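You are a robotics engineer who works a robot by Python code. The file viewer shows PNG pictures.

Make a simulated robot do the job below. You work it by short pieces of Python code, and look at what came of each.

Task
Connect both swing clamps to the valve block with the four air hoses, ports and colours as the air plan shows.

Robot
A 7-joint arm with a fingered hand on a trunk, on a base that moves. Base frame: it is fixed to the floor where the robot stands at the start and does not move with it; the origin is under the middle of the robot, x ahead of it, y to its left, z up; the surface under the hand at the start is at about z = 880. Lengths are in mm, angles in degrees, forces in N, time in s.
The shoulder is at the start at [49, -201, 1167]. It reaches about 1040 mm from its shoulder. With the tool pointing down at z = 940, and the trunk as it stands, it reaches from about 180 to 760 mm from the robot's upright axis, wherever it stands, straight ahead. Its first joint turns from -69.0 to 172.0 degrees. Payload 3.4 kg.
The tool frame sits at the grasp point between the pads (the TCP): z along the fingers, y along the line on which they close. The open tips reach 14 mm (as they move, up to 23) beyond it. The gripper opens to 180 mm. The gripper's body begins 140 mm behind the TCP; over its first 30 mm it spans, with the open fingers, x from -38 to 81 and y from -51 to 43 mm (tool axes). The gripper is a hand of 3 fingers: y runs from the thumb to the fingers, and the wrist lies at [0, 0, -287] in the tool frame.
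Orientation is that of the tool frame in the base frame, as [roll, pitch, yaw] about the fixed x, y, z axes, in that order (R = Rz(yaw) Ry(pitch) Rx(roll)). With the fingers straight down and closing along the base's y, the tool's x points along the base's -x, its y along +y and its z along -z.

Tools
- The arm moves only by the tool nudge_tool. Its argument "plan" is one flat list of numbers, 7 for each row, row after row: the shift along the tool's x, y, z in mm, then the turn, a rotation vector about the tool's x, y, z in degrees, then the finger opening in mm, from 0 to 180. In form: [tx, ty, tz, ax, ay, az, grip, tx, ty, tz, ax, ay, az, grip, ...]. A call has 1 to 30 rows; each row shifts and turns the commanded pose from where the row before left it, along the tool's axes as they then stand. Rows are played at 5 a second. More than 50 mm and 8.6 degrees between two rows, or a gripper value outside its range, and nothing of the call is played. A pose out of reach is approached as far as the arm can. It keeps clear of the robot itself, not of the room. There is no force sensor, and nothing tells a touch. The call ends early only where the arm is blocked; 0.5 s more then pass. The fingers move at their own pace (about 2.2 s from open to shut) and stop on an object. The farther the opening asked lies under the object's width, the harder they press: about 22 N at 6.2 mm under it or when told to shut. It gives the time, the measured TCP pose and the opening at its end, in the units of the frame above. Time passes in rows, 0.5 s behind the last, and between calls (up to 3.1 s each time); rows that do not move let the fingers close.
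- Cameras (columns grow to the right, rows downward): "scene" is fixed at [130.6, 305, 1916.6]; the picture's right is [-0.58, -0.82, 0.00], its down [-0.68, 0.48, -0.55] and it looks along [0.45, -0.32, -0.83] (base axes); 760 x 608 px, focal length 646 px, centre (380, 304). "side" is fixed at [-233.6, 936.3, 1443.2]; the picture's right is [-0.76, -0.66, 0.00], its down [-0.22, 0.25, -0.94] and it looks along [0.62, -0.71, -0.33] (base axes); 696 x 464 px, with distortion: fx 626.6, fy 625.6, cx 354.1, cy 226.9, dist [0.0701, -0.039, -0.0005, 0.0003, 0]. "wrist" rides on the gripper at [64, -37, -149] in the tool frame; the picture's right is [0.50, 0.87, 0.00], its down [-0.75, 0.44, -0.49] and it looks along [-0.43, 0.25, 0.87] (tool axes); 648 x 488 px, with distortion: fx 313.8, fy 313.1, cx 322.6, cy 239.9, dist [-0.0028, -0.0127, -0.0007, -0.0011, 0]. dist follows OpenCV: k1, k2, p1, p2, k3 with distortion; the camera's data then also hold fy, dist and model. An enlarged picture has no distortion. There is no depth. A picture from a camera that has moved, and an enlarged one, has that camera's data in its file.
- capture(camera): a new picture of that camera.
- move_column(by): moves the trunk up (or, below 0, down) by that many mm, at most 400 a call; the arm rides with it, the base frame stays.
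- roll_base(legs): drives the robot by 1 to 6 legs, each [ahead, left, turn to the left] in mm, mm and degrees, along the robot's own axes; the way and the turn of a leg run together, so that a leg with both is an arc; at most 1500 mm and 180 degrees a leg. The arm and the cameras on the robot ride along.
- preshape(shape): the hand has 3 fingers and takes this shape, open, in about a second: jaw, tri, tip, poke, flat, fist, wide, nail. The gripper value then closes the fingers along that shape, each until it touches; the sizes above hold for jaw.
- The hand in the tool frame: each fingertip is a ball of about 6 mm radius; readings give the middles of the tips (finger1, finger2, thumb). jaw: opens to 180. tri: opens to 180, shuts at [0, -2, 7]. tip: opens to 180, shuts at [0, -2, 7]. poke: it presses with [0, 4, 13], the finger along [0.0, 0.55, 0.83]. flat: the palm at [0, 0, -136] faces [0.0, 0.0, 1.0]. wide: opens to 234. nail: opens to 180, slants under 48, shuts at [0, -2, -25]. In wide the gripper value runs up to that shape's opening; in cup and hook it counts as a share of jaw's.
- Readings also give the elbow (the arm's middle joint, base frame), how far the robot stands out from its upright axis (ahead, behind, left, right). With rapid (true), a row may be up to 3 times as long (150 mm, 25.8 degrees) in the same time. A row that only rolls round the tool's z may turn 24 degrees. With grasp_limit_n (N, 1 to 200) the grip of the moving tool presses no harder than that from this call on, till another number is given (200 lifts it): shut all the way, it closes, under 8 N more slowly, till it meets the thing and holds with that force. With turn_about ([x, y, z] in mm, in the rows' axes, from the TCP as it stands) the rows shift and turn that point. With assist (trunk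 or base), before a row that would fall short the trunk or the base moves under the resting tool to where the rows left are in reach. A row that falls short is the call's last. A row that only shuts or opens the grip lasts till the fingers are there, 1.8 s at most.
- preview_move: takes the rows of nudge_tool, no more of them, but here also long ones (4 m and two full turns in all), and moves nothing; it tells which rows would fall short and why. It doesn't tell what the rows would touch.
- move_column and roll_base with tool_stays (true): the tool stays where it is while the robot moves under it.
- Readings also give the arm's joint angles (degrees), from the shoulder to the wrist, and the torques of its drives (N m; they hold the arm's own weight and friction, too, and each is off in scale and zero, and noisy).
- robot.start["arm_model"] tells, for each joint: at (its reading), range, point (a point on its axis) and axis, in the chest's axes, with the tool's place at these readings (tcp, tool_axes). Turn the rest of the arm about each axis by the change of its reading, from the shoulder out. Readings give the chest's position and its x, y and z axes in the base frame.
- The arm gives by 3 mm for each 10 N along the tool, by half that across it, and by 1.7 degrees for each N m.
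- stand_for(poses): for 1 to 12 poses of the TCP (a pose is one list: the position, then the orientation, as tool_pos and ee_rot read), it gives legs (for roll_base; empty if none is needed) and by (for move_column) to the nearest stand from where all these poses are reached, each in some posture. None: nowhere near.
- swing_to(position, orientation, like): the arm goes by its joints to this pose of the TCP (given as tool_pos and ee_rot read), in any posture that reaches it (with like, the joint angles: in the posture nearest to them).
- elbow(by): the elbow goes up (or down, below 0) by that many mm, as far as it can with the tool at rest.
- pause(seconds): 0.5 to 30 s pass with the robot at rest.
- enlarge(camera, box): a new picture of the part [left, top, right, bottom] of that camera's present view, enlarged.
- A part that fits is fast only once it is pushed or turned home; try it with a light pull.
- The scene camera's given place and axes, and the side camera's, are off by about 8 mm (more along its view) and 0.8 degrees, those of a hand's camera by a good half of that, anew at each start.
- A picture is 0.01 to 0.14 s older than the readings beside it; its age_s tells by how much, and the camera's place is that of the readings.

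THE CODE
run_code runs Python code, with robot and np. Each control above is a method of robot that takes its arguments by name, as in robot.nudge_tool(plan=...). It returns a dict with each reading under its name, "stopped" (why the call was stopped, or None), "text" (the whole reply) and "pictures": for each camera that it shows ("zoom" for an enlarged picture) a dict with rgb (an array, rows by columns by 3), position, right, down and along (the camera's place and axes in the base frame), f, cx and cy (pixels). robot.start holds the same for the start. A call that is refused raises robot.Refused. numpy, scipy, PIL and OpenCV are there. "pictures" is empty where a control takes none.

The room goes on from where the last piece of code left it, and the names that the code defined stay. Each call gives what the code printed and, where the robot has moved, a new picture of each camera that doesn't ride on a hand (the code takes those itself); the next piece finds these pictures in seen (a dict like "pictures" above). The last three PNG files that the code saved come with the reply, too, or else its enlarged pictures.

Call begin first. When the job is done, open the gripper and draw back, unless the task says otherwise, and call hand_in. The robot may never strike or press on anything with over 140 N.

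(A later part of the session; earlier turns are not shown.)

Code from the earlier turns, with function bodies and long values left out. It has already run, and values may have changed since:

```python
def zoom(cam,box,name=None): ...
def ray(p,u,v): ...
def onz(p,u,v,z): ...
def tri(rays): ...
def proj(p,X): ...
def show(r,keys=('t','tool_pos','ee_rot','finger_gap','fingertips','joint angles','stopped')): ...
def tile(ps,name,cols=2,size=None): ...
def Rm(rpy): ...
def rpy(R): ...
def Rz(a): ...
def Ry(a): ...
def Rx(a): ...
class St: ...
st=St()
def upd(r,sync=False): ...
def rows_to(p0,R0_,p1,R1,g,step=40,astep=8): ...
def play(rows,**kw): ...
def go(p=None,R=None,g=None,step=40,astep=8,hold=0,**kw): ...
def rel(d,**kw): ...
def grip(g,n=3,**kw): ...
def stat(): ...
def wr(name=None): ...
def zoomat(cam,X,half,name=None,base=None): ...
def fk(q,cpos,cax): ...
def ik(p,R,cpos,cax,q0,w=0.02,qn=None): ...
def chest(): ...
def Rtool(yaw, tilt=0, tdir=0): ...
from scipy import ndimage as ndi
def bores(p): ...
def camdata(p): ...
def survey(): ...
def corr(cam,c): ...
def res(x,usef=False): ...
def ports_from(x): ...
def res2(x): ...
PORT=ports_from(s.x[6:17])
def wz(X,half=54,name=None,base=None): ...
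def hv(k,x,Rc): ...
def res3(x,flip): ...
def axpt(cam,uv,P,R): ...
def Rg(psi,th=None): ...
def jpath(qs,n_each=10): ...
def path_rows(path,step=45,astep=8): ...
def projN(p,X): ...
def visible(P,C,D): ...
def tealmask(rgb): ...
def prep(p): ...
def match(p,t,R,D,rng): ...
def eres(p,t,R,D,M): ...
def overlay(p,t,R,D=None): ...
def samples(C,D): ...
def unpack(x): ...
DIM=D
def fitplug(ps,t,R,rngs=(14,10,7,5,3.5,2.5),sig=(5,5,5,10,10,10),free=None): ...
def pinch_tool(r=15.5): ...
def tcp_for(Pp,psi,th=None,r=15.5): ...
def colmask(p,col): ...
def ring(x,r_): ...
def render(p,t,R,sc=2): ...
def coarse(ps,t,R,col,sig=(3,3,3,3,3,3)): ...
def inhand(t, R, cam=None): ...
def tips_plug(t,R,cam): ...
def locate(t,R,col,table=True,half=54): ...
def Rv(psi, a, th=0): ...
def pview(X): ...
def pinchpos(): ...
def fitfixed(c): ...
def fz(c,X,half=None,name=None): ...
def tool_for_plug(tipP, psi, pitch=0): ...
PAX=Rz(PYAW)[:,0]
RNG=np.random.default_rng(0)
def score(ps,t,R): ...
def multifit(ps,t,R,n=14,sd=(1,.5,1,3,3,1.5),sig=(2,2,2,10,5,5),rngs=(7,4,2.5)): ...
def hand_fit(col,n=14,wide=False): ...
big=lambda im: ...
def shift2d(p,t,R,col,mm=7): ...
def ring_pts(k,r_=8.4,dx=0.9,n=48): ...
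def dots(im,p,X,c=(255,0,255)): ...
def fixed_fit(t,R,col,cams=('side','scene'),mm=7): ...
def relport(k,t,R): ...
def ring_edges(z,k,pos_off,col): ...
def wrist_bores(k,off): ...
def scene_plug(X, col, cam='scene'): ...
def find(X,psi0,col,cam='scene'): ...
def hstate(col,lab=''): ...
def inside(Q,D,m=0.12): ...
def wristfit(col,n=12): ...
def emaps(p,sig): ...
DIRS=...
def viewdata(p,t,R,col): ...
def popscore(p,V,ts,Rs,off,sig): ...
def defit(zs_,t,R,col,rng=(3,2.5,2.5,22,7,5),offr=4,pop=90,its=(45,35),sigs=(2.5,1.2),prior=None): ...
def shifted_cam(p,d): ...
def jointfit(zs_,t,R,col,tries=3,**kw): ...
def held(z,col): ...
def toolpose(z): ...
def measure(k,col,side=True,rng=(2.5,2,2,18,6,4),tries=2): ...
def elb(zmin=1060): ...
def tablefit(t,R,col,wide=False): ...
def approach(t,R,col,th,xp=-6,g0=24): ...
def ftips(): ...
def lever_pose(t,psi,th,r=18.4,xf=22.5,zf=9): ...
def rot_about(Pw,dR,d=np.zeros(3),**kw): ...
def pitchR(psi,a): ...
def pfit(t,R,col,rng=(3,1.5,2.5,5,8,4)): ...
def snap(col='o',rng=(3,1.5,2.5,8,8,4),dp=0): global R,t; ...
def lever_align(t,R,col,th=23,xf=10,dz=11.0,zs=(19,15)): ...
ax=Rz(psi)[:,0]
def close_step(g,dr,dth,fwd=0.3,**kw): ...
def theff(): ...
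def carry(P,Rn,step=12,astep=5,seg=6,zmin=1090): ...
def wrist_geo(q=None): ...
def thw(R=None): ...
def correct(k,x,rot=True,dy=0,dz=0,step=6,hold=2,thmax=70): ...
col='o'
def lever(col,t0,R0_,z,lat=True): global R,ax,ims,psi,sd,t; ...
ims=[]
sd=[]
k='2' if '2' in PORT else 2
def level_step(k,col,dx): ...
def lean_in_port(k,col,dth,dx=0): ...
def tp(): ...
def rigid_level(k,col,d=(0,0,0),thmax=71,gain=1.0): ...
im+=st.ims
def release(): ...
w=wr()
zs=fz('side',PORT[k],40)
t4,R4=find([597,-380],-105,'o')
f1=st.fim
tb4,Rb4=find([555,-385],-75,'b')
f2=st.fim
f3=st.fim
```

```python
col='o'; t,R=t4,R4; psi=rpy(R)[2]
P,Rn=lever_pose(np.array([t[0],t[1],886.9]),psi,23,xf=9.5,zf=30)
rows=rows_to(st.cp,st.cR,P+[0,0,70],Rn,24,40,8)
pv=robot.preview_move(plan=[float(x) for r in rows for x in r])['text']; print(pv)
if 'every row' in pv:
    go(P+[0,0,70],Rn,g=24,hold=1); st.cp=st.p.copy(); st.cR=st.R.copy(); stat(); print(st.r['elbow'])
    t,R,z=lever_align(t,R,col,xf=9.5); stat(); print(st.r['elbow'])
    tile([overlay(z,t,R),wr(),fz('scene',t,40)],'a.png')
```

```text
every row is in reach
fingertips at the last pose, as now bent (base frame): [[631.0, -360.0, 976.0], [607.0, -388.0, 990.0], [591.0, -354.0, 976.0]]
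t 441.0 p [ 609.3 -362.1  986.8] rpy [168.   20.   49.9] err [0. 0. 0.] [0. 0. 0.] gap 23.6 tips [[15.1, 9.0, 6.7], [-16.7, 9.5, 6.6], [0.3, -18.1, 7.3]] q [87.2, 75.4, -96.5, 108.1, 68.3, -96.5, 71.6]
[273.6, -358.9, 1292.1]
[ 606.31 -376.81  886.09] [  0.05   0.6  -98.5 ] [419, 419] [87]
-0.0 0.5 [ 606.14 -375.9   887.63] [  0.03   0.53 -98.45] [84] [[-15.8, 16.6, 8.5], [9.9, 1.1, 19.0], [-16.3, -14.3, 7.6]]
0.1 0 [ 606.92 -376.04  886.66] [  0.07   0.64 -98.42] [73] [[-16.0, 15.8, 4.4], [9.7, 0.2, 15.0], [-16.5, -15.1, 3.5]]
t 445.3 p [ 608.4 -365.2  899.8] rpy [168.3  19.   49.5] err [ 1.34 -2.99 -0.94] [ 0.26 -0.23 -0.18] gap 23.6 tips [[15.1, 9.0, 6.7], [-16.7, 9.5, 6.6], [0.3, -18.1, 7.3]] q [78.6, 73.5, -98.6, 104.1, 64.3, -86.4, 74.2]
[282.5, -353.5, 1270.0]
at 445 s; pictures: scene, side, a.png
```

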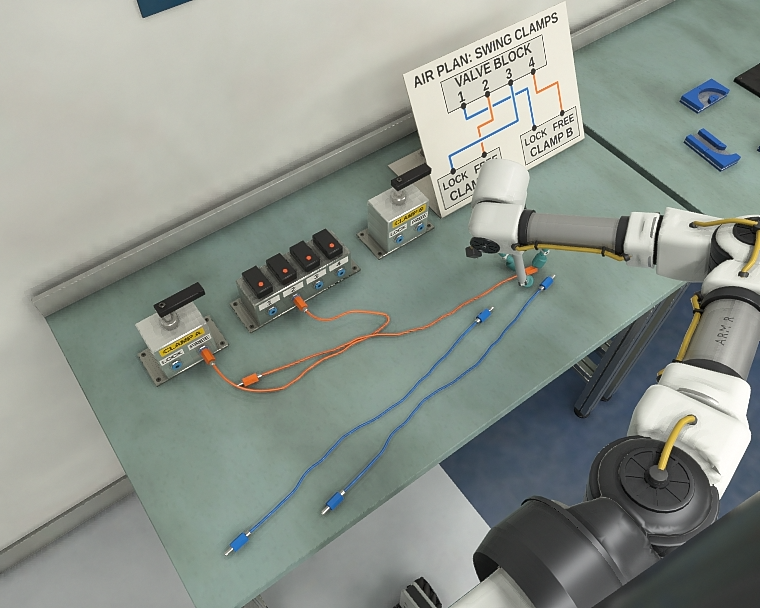

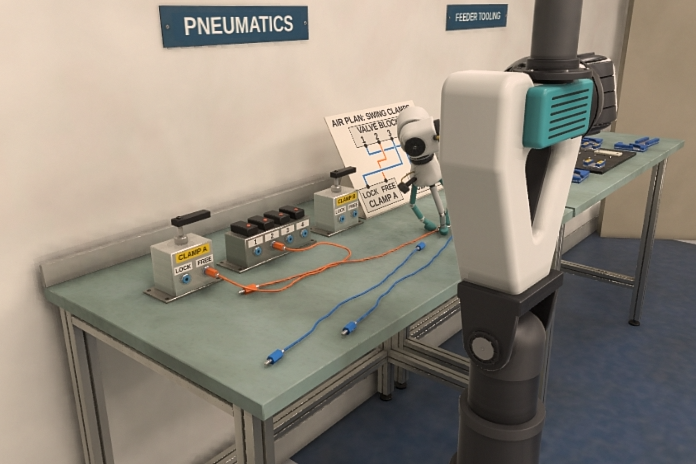

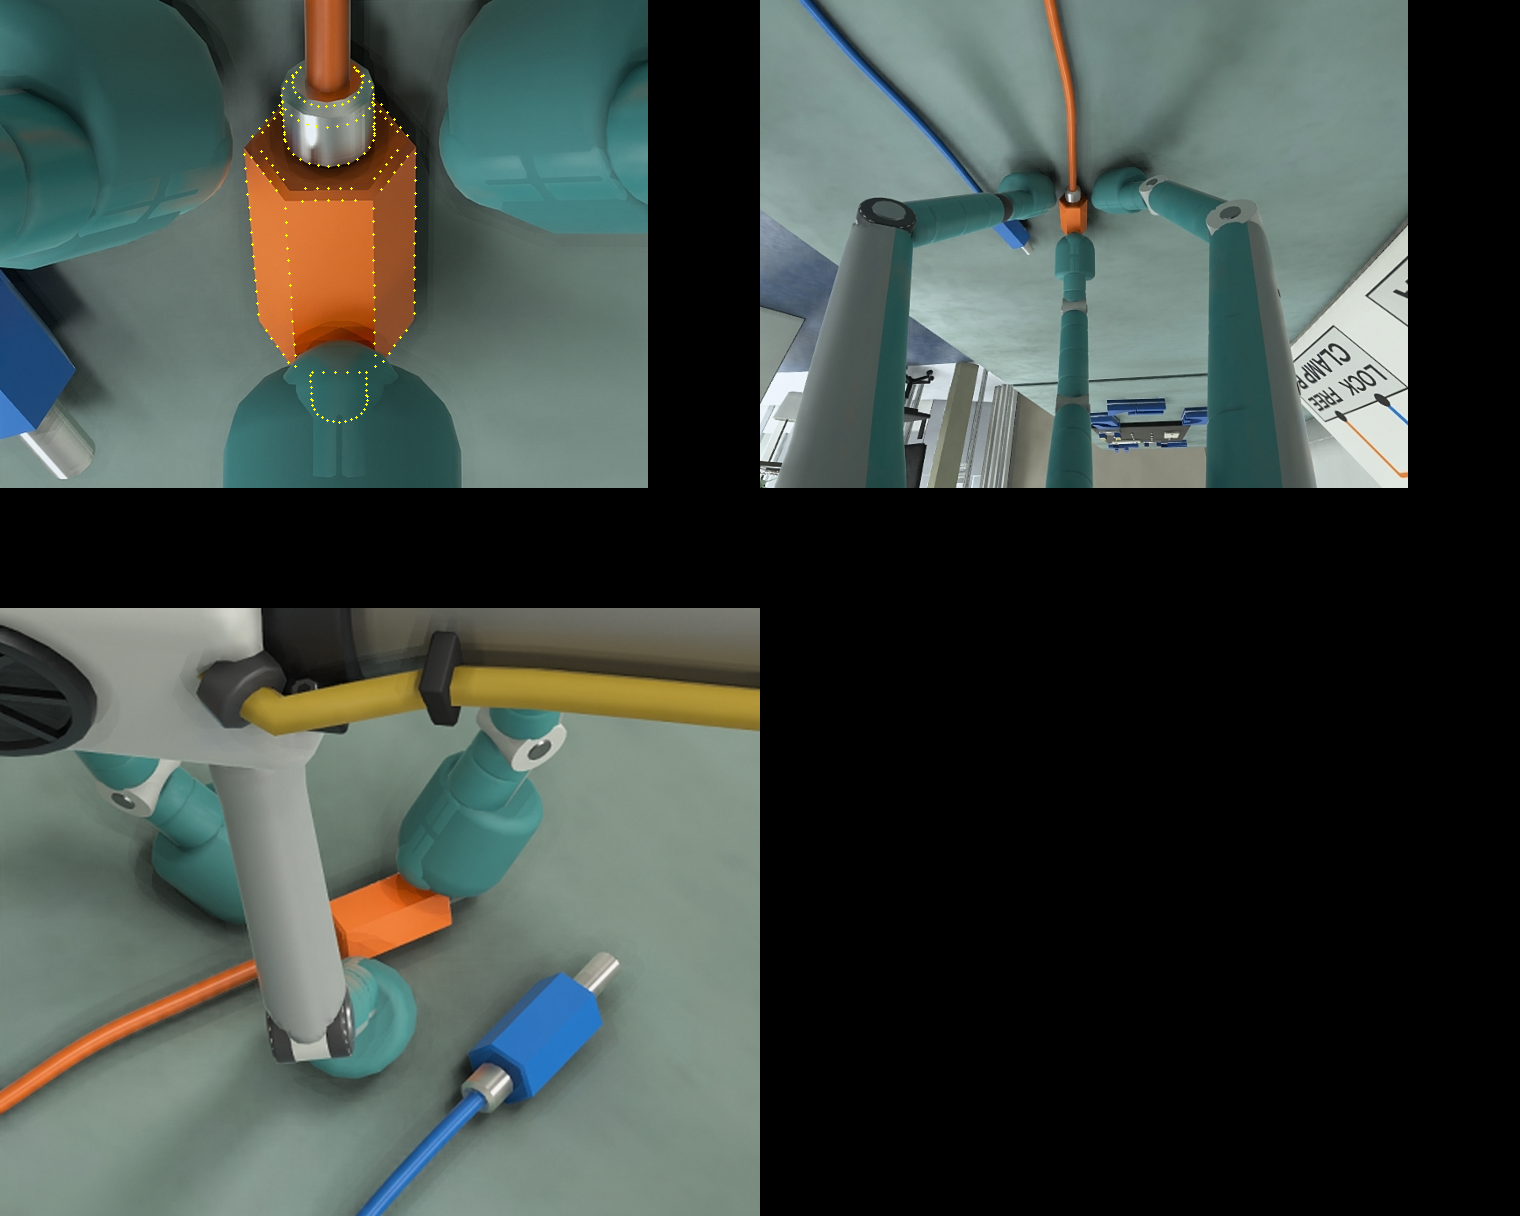

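```python
st.cp=st.p.copy()
lever(col,t,R,z)
if rpy(R)[1]<15:
    rel(2*ax,step=1.5,hold=1); snap(col,rng=(4,1.5,3,5,10,4),dp=3)
if rpy(R)[1]>14:
    close_step(20,1.8,3.5,fwd=1.6); snap(col)
    close_step(16,1.8,3.5); snap(col)
    close_step(12,1.0,2,grasp_limit_n=6); snap(col)
tile(ims,'a.png',cols=3,size=(486,366))
```

```text
rpy [ -0.3  12.3 -98.4] z 889.2 [332, 328] [84] tips [[-11.5, 16.1, -2.3], [9.5, 1.1, 12.3], [-11.8, -14.7, -3.5]] gap 23.8 err [ 2.  -0.8  2.9]
   r [17.6, 17.1, 18.1]
rpy [ -0.2  17.7 -98.4] z 890.0 [321, 319] [75] tips [[-10.2, 16.3, -4.4], [11.0, 0.9, 12.7], [-10.3, -14.6, -5.5]] gap 23.7 err [ 2.  -0.3  4.3]
   r [17.6, 18.7, 18.1]
rpy [  0.2  16.7 -97.8] z 890.7 [298, 294] [75] tips [[-4.4, 12.2, -2.0], [10.9, 1.1, 12.0], [-5.7, -12.5, -2.8]] gap 21.3 err [0.  0.5 1.3]
   r [13.2, 14.5, 15.1]
rpy [ -0.   16.9 -97.8] z 890.4 [288, 287] [75] tips [[-2.8, 12.2, -2.2], [11.1, 0.5, 12.1], [-4.0, -12.5, -3.2]] gap 20.6 err [-0.1 -0.9  2.8]
   r [13.2, 13.7, 15.1]
rpy [  0.1  17.4 -98.1] z 891.8 [272, 264] [64] tips [[-3.3, 12.0, -2.6], [10.0, 0.5, 12.3], [-4.8, -12.1, -3.4]] gap 19.0 err [ 0.2 -0.7  2. ]
   r [13.2, 13.7, 14.7]
at 451 s; pictures: scene, side, a.png
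```

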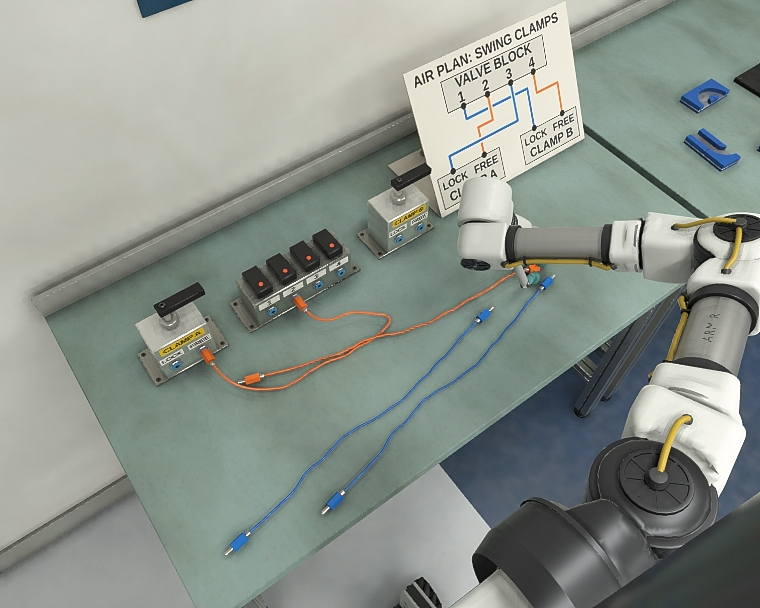

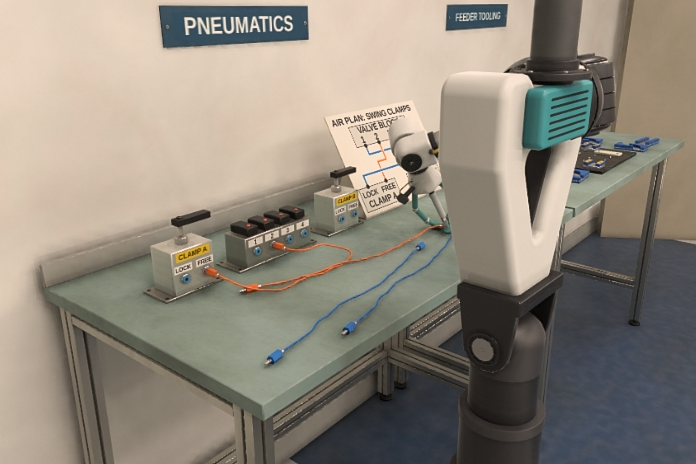

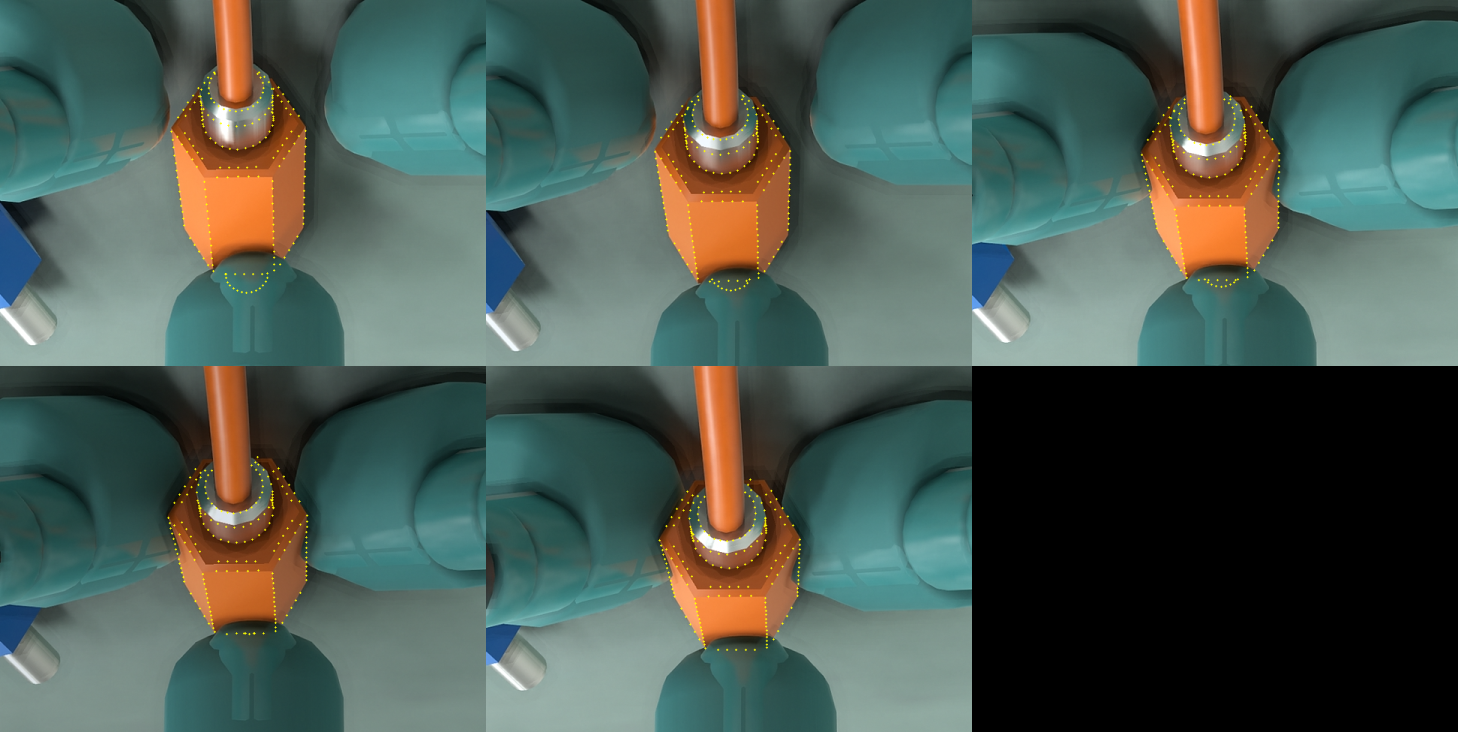

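```python
def lift_tighten(col,Fs=(6,10,15,22),thstop=64):
    global t,ims,sd
    ims=[];sd=[]
    rel([0,0,12],step=4,hold=1); t=t+[0,0,10]; snap(col,rng=(4,1.5,4,8,14,4),dp=7); print('theff',theff())
    for F in Fs:
        if theff()>thstop or st.r['finger_gap']<12: break
        grip(4,3,grasp_limit_n=F); st.F=F; snap(col,rng=(3,1.5,3,8,14,4),dp=4); print(F,'theff',theff())
lift_tighten(col)
tile(ims,'a.png',cols=3,size=(486,366))
```

```text
rpy [  1.8  23.5 -97.3] z 901.9 [238, 237] [71] tips [[-3.1, 11.7, -3.4], [7.8, 1.4, 12.1], [-4.6, -12.7, -3.6]] gap 19.5 err [-0.2  0.2  0.9]
   r [12.9, 11.8, 15.9]
theff 54.72275987369067
rpy [  2.3  24.3 -95.6] z 901.5 [230, 229] [61] tips [[-3.6, 12.1, -3.3], [6.7, 1.4, 12.2], [-5.7, -12.3, -3.7]] gap 20.0 err [-0.2  0.2  0.9]
   r [12.9, 11.8, 15.9]
6 theff 55.49103232672258
rpy [  0.4  27.1 -95.8] z 901.4 [201, 199] [48] tips [[-2.8, 10.8, -3.7], [5.7, 0.8, 11.2], [-3.9, -10.6, -4.3]] gap 17.6 err [-0.1  0.2  0.9]
   r [11.6, 10.6, 14.0]
10 theff 58.239575218487445
rpy [  1.6  32.3 -95.3] z 901.2 [179, 170] [58] tips [[-2.6, 10.7, -3.9], [2.7, 0.6, 11.9], [-3.7, -10.0, -2.7]] gap 17.5 err [-0.1  0.2  0.9]
   r [11.6, 10.0, 12.6]
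15 theff 63.439527164584874
rpy [ -1.2  48.4 -99.1] z 900.6 [188, 168] [18] tips [[-0.1, 10.4, -1.6], [1.1, 0.4, 15.2], [-1.6, -10.3, -0.3]] gap 18.0 err [-0.2  0.1  0.9]
   r [11.6, 10.0, 12.5]
22 theff 79.57161205406683
at 456 s; pictures: scene, side, a.png
```

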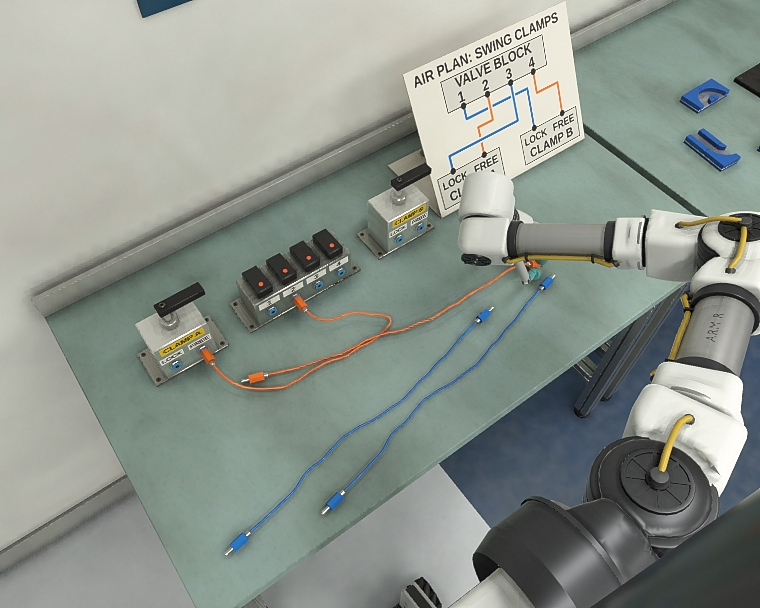

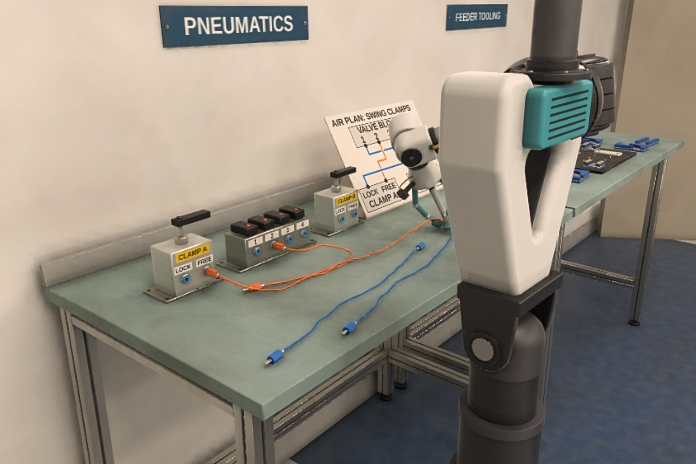

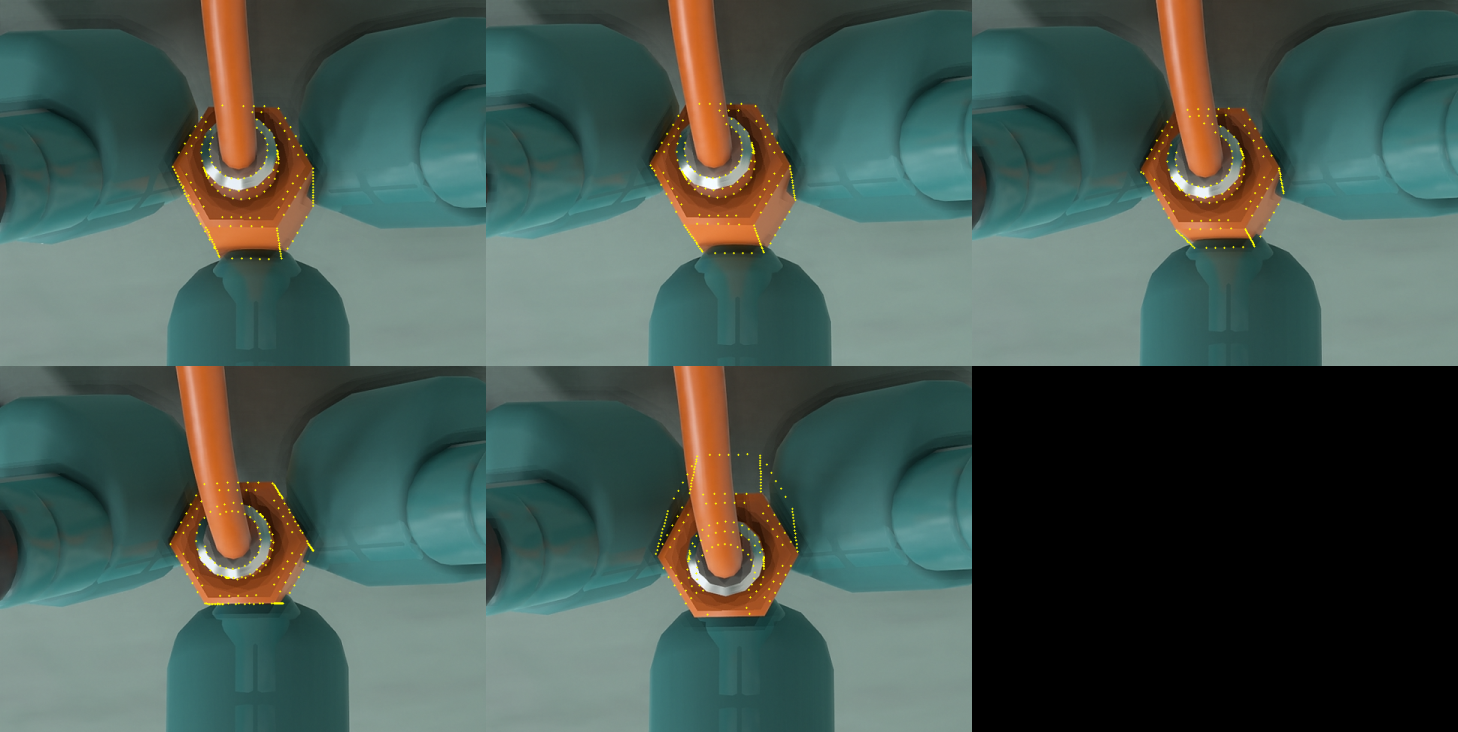

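```python
R=Rz(-96)@Ry(35); t=pinchpos()+R@np.array([2.5,0,3.5]); ims=[];sd=[]
snap(col,rng=(2.5,1.5,2,4,5,4)); print(theff()); st.th=theff()
rel([0,0,40],step=10)
P1,R1=tool_for_plug([635,-520,1010],-90)
rows=rows_to(st.cp,st.cR,P1,R1,4,40,8); P2,R2=tool_for_plug([635,-650,1080],-90); rows+=rows_to(P1,R1,P2,R2,4,40,8)
pv=robot.preview_move(plan=[float(x) for r in rows for x in r])['text']; print(pv)
if 'every row' in pv:
    carry(P1,R1); stat(); print(st.r['elbow'])
tile(ims+[wz(pinchpos())],'a.png')
```

```text
rpy [  -4.8   40.1 -101.7] z 902.1 [130, 129] [15] tips [[0.7, 10.3, -1.9], [4.6, -0.1, 14.2], [0.2, -10.4, -1.2]] gap 18.0 err [-0.2  0.1  0.9]
   r [11.6, 10.0, 12.5]
71.1035695976919
every row is in reach
fingertips at the last pose, as now bent (base frame): [[644.0, -623.0, 1080.0], [634.0, -627.0, 1095.0], [624.0, -624.0, 1080.0]]
t 460.6 p [ 635.1 -490.8 1016.9] rpy [124.   54.7  31.6] err [-0.47 -0.6   0.67] [ 0.17 -0.39 -0.17] gap 17.8 tips [[9.9, 4.4, 4.9], [-8.4, 3.2, 5.7], [-0.6, -11.6, 4.0]] q [81.0, 68.6, -114.2, 99.0, 23.2, -104.5, 72.1]
[308.0, -340.0, 1260.2]
at 461 s; pictures: scene, side, a.png
```

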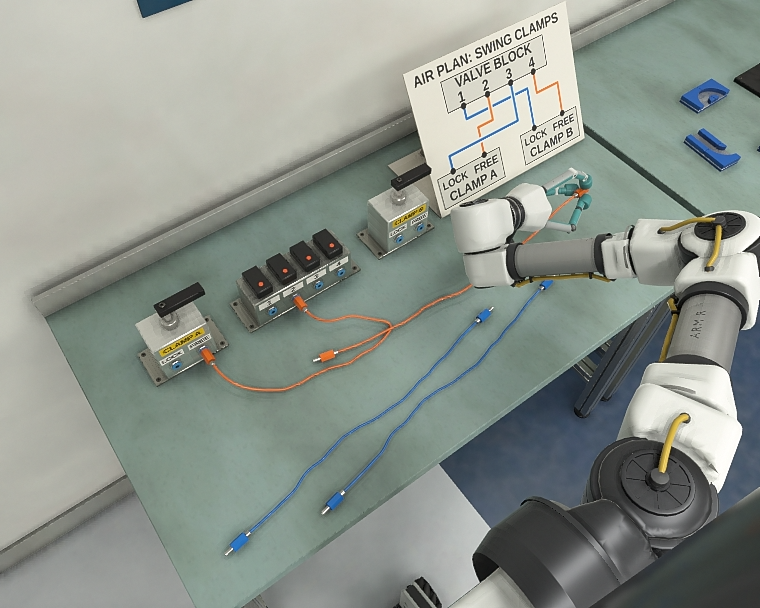

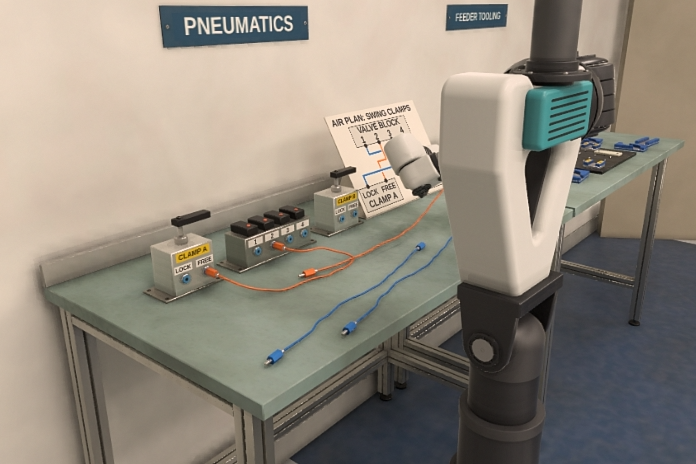

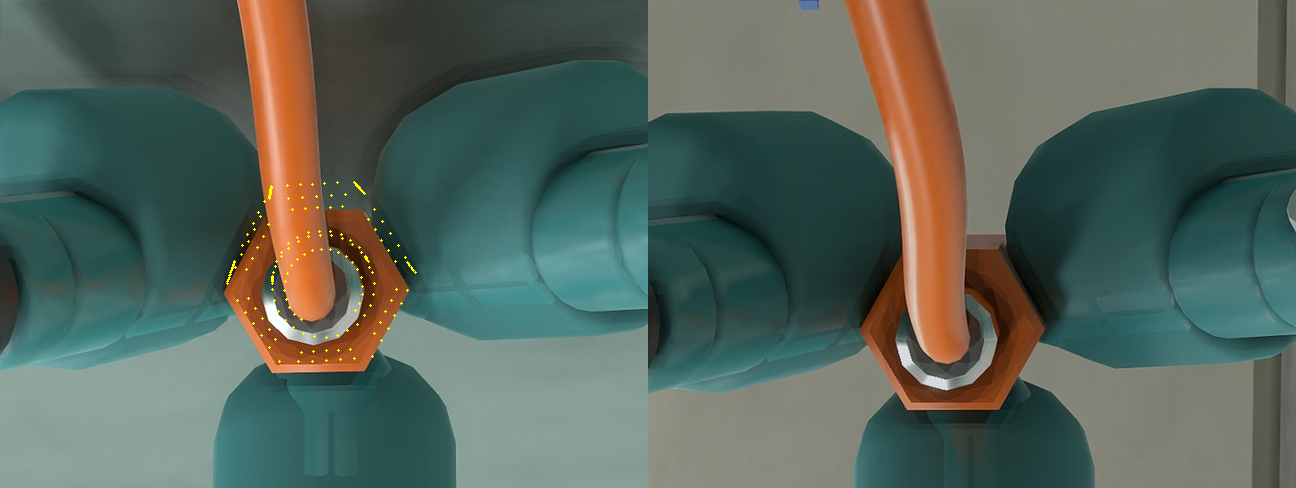

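```python
grip(4,1,grasp_limit_n=12)
carry(P2,R2); stat(); print(st.r['elbow'])
tile([wz(pinchpos()),fz('scene',np.array([640,-100,885.]),100)],'a.png')
```

```text
t 466.3 p [ 634.  -619.5 1087.2] rpy [124.   54.9  31.6] err [-1.57  0.7   0.97] [ 0.07 -0.22 -0.17] gap 17.4 tips [[9.3, 3.9, 5.5], [-8.9, 5.5, 6.0], [0.6, -12.7, 5.4]] q [87.6, 76.1, -112.4, 88.2, 20.6, -90.3, 57.6]
[266.0, -359.9, 1282.2]
at 467 s; pictures: scene, side, a.png
```

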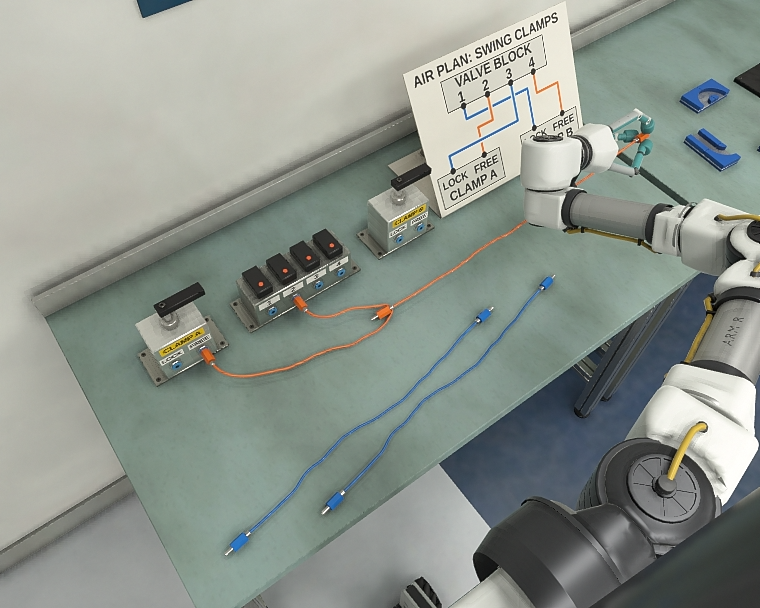

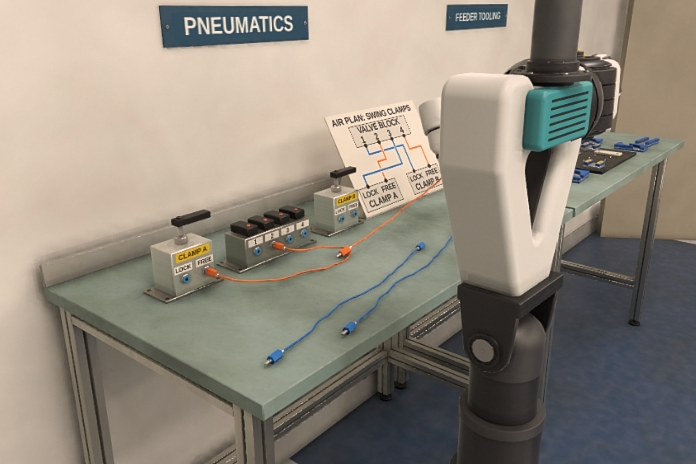

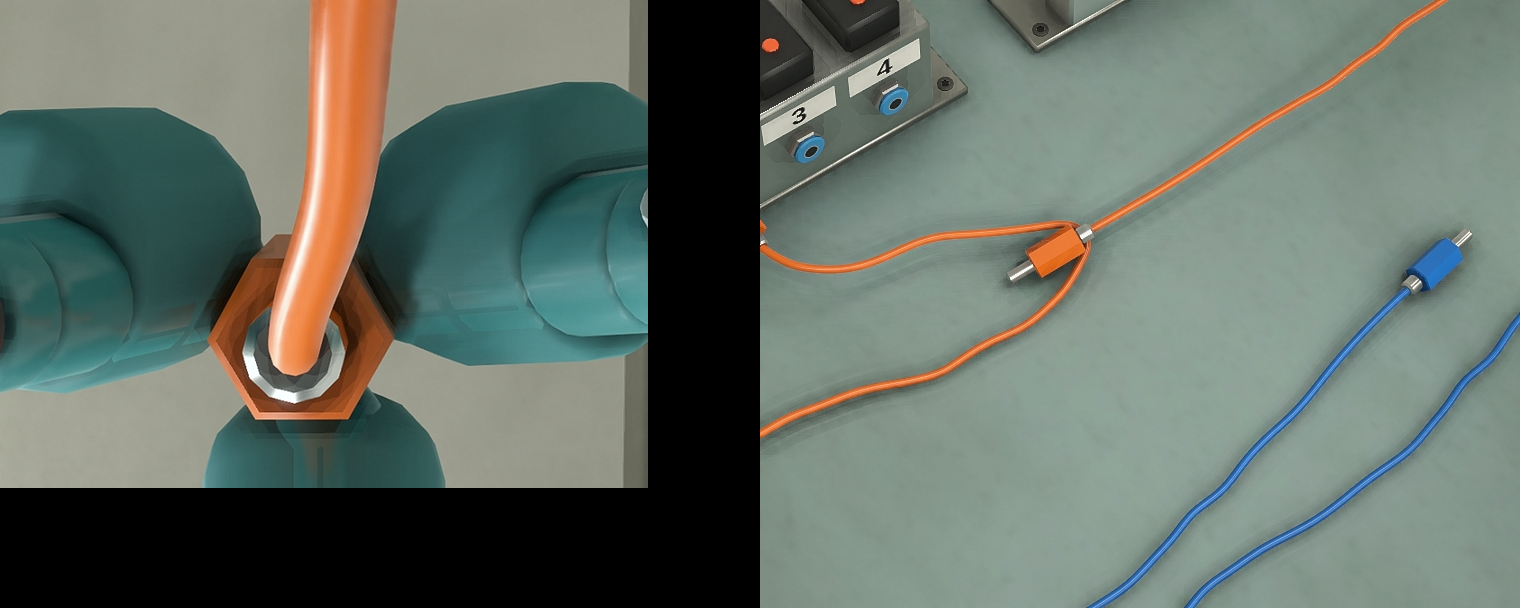

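```python
rel([10,70,0],step=12,hold=2)
tile([fz('scene',np.array([660,-40,885.]),70),fz('side',np.array([660,-40,885.]),70)],'a.png')
print(DIM)
```

```text
{'hl': np.float64(12.545459316235906), 'ch': np.float64(0.6623454459140882), 'Rc2': np.float64(6.959953608398607), 'rs': np.float64(2.999418173218224), 'xs': np.float64(26.145933825559343), 'xs2': np.float64(26.70039750519543), 'rs2': np.float64(1.953321652162178), 'rf': np.float64(4.145612666081187), 'xf': np.float64(-19.012419682971743), 'xf2': np.float64(-20.58086512827859), 'rf2': np.float64(3.1236112638192277), 'xb': np.float64(-14.140966298140212), 'Rc': 8.0}
at 472 s; pictures: scene, side, a.png
```

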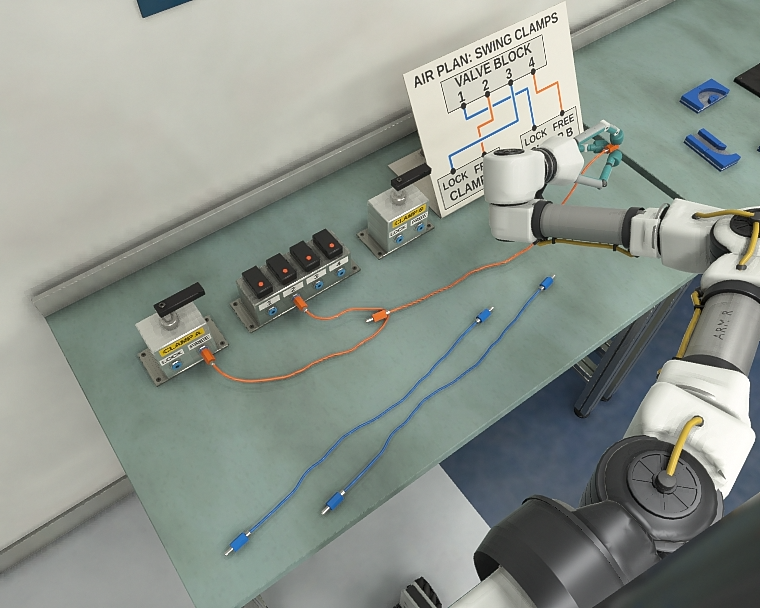

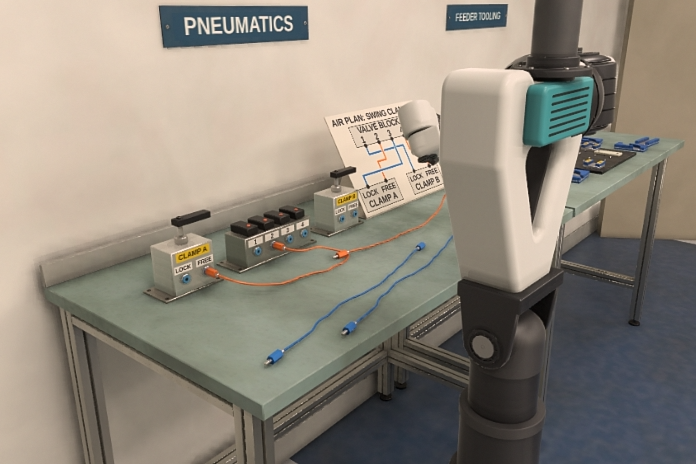

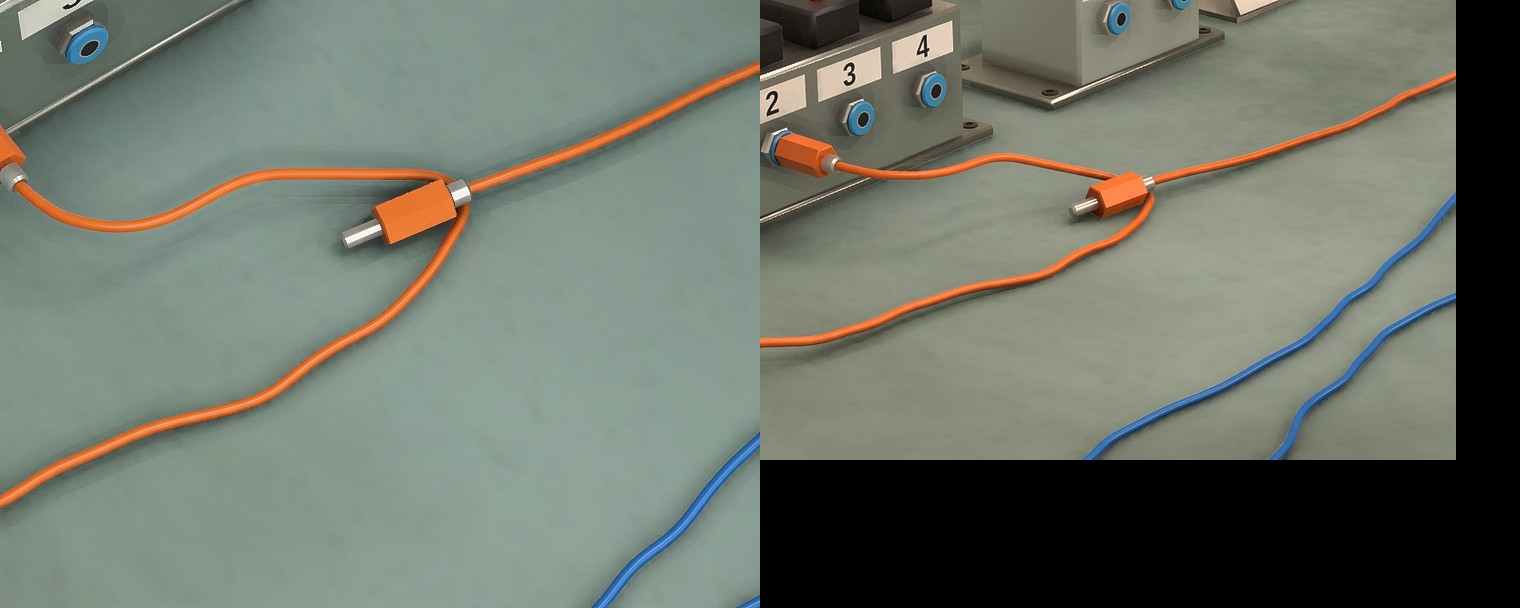

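```python
Pa,Ra=tool_for_plug([655,-450,1290],-90); Pb,_=tool_for_plug([655,-505,1325],-90)
rows=rows_to(st.cp,st.cR,Pa,Ra,4,40,8)+rows_to(Pa,Ra,Pb,Ra,4,40,8)
pv=robot.preview_move(plan=[float(x) for r in rows for x in r])['text']; print(pv)
im=[]
if 'every row' in pv:
    go(Pa,Ra,step=14,hold=1); im.append(fz('side',np.array([660,-80,900.]),70)); stat()
    go(Pb,Ra,step=8,hold=1); im.append(fz('side',np.array([660,-80,900.]),70)); stat(); print(st.r['elbow'])
    tile(im,'a.png')
```

```text
every row is in reach
fingertips at the last pose, as now bent (base frame): [[662.0, -479.0, 1325.0], [654.0, -484.0, 1341.0], [643.0, -479.0, 1324.0]]
t 476.2 p [ 653.3 -421.  1297.5] rpy [123.9  54.8  31.5] err [-2.27 -0.8   1.27] [ 0.07 -0.33 -0.19] gap 16.6 tips [[8.9, 5.4, 6.0], [-10.2, 5.2, 6.1], [0.2, -12.4, 5.5]] q [135.0, 59.9, -140.6, 110.1, 47.1, -116.2, 60.0]
t 478.7 p [ 655.3 -475.5 1333.2] rpy [124.   54.7  31.6] err [-0.27 -0.3   1.97] [ 0.17 -0.39 -0.17] gap 18.3 tips [[8.9, 5.4, 6.0], [-10.2, 5.2, 6.1], [-0.1, -12.0, 4.7]] q [131.9, 65.2, -132.0, 103.1, 38.7, -113.9, 47.1]
[298.1, -331.9, 1405.1]
at 479 s; pictures: scene, side, a.png
```

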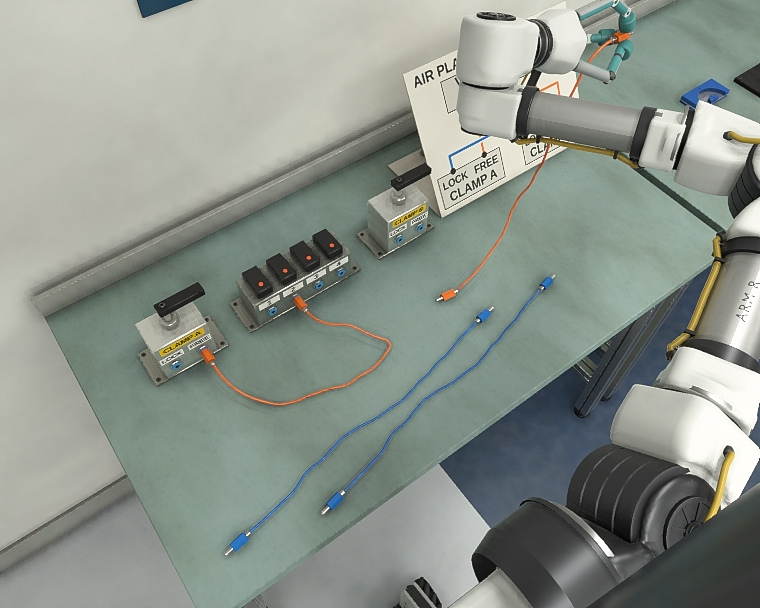

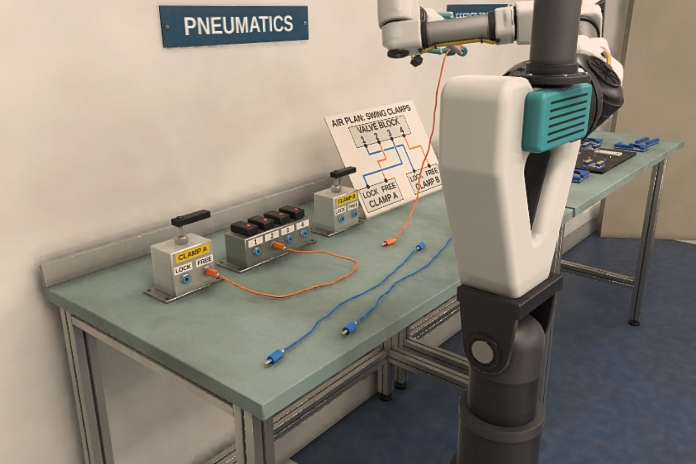

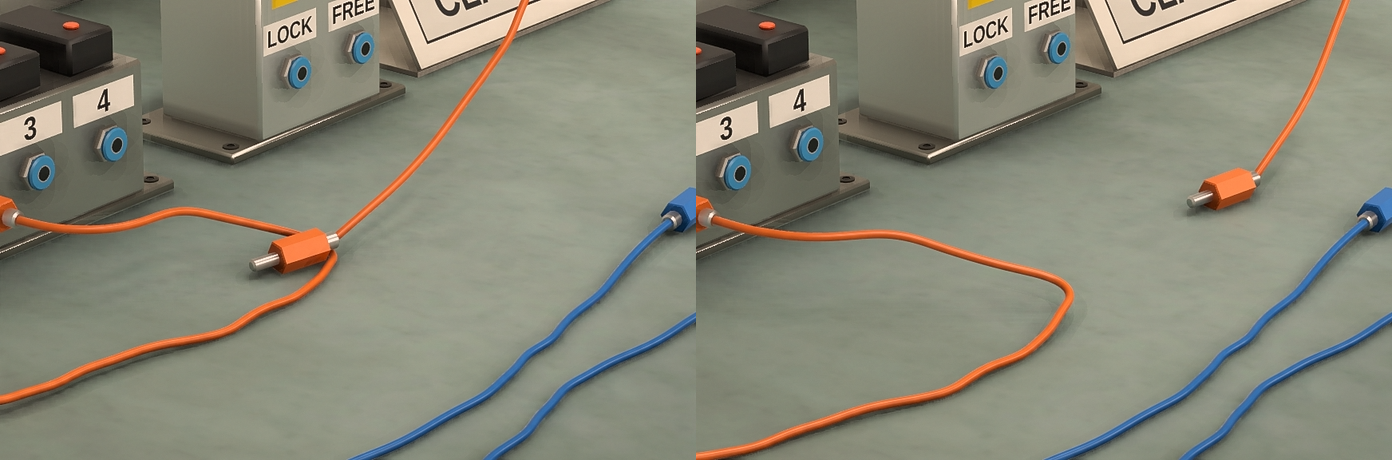

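```python
def hosemask(p,t,col):
    if 'plugm' in p or p['position'][0]<300: return
    sc=p['f']/np.linalg.norm(t-p['position']); m=ndi.binary_opening(colmask(p,col),iterations=2)
    mf=ndi.binary_fill_holes(ndi.binary_closing(m,iterations=6))|m
    core=ndi.distance_transform_edt(mf)>5.3*sc
    if core.sum()<5: p['plugm']=m; return
    keep=ndi.distance_transform_edt(~core)<(5.3+1.5)*sc
    p['plugm']=m&keep; hose=m&~keep
    lab,n=ndi.label(hose); big=np.isin(lab,[i for i in range(1,n+1) if (lab==i).sum()>25*sc*sc])
    p['plugm']=m&~big; prep(p); p['occ']=p['occ']|ndi.binary_dilation(big,iterations=4)
def viewdata(p,t,R,col):
    hosemask(p,t,col)
    C=R.T@(p['position']-t);P,T,K=samples(C,DIM);v=visible(P,C,DIM);P,T,K=P[v],T[v],K[v]
    sp=np.where(K==0,1.75,np.where(K<=2,1.3,np.where(K==3,.8,.85)));sc=p['f']/np.linalg.norm(t-p['position'])
    w_=sp*np.linalg.norm(projN(p,t+(P+T)@R.T)-projN(p,t+P@R.T),axis=1)/sc*np.where(np.isin(K,(2,5)),.6,1)
    m=p['plugm'] if 'plugm' in p else ndi.binary_opening(colmask(p,col),iterations=2)
    near=ndi.distance_transform_edt(render(p,t,R,1)!=1)<5*sc
    yy,xx=np.nonzero(m&near);idx=RNG.permutation(len(xx))[:350];px=np.c_[xx,yy][idx].astype(np.float32)
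    return dict(P=P,T=T,w=w_,px=px@DIRS.T,area=len(xx)/sc**2,sc=sc)
def nominal(th=68):
    # plug pose in the hand for the three-face grip
    Ri=Rg(0,th).T; F=np.array(st.r['fingertips']); st.Ri=Ri; st.ti=(F[0]+F[2])/2-Ri@np.array([-2.5,0,-4.0]); st.th=th
nominal(69)
way=[([655,-560,1150],-90),([675,-560,1040],-80),([715,-470,1000],-40),([720,-330,975],-8)]
for X,h in way:
    P,Rn=tool_for_plug(X,h); carry(P,Rn,step=16); stat(); print(st.r['elbow'])
    if st.bad: break
t,R=st.p+st.R@st.ti,st.R@st.Ri; ims=[];sd=[]; snap(col,rng=(2.5,2,2,8,6,6)); print(theff())
tile(ims+sd+[st.zw['plugm'][...,None].repeat(3,2).astype(np.uint8)*255],'a.png')
```

```text
t 486.0 p [ 656.3 -525.3 1153.8] rpy [127.4  53.6  32.1] err [0.64 2.46 0.78] [ 0.13 -0.33  0.36] gap 17.4 tips [[8.9, 5.4, 6.0], [-10.5, 4.5, 5.8], [-0.3, -13.1, 6.5]] q [104.1, 69.8, -122.6, 96.9, 31.4, -104.3, 59.0]
[302.8, -344.1, 1329.3]
t 488.6 p [ 670.1 -529.1 1043.9] rpy [128.   53.9  42.3] err [ 0.05 -0.96  0.88] [0.25 0.15 0.08] gap 17.4 tips [[8.9, 5.4, 6.0], [-10.5, 4.5, 5.8], [-0.3, -13.1, 6.5]] q [93.2, 71.5, -124.1, 96.9, 22.7, -91.9, 65.0]
[296.9, -348.2, 1291.9]
t 492.0 p [ 691.  -448.5 1004.5] rpy [127.6  53.8  81.8] err [0.27 0.27 1.48] [ 0.16  0.03 -0.1 ] gap 17.0 tips [[9.3, 4.2, 7.1], [-9.6, 4.2, 6.7], [-0.3, -13.1, 6.5]] q [85.7, 88.3, -124.5, 109.3, -11.5, -59.2, 61.3]
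[181.8, -378.7, 1279.3]
t 494.7 p [ 690.2 -324.4  980.5] rpy [127.1  53.8 113.5] err [2.03 0.46 2.48] [ 0.24 -0.16  0.01] gap 17.0 tips [[9.3, 4.2, 7.1], [-8.4, 5.0, 6.0], [-0.3, -13.1, 6.5]] q [82.2, 94.6, -124.3, 107.2, -49.3, -29.5, 78.4]
[138.8, -380.3, 1283.3]
rpy [ 0.5  5.5 -1.7] z 979.5 [175, 172] [17] tips [[0.6, 8.7, -6.9], [2.9, 0.1, 8.5], [-2.1, -10.9, -7.3]] gap 17.0 err [2.  0.5 2.5]
   r [10.2, 9.8, 13.1]
73.54580368503656
at 495 s; pictures: scene, side, a.png
```

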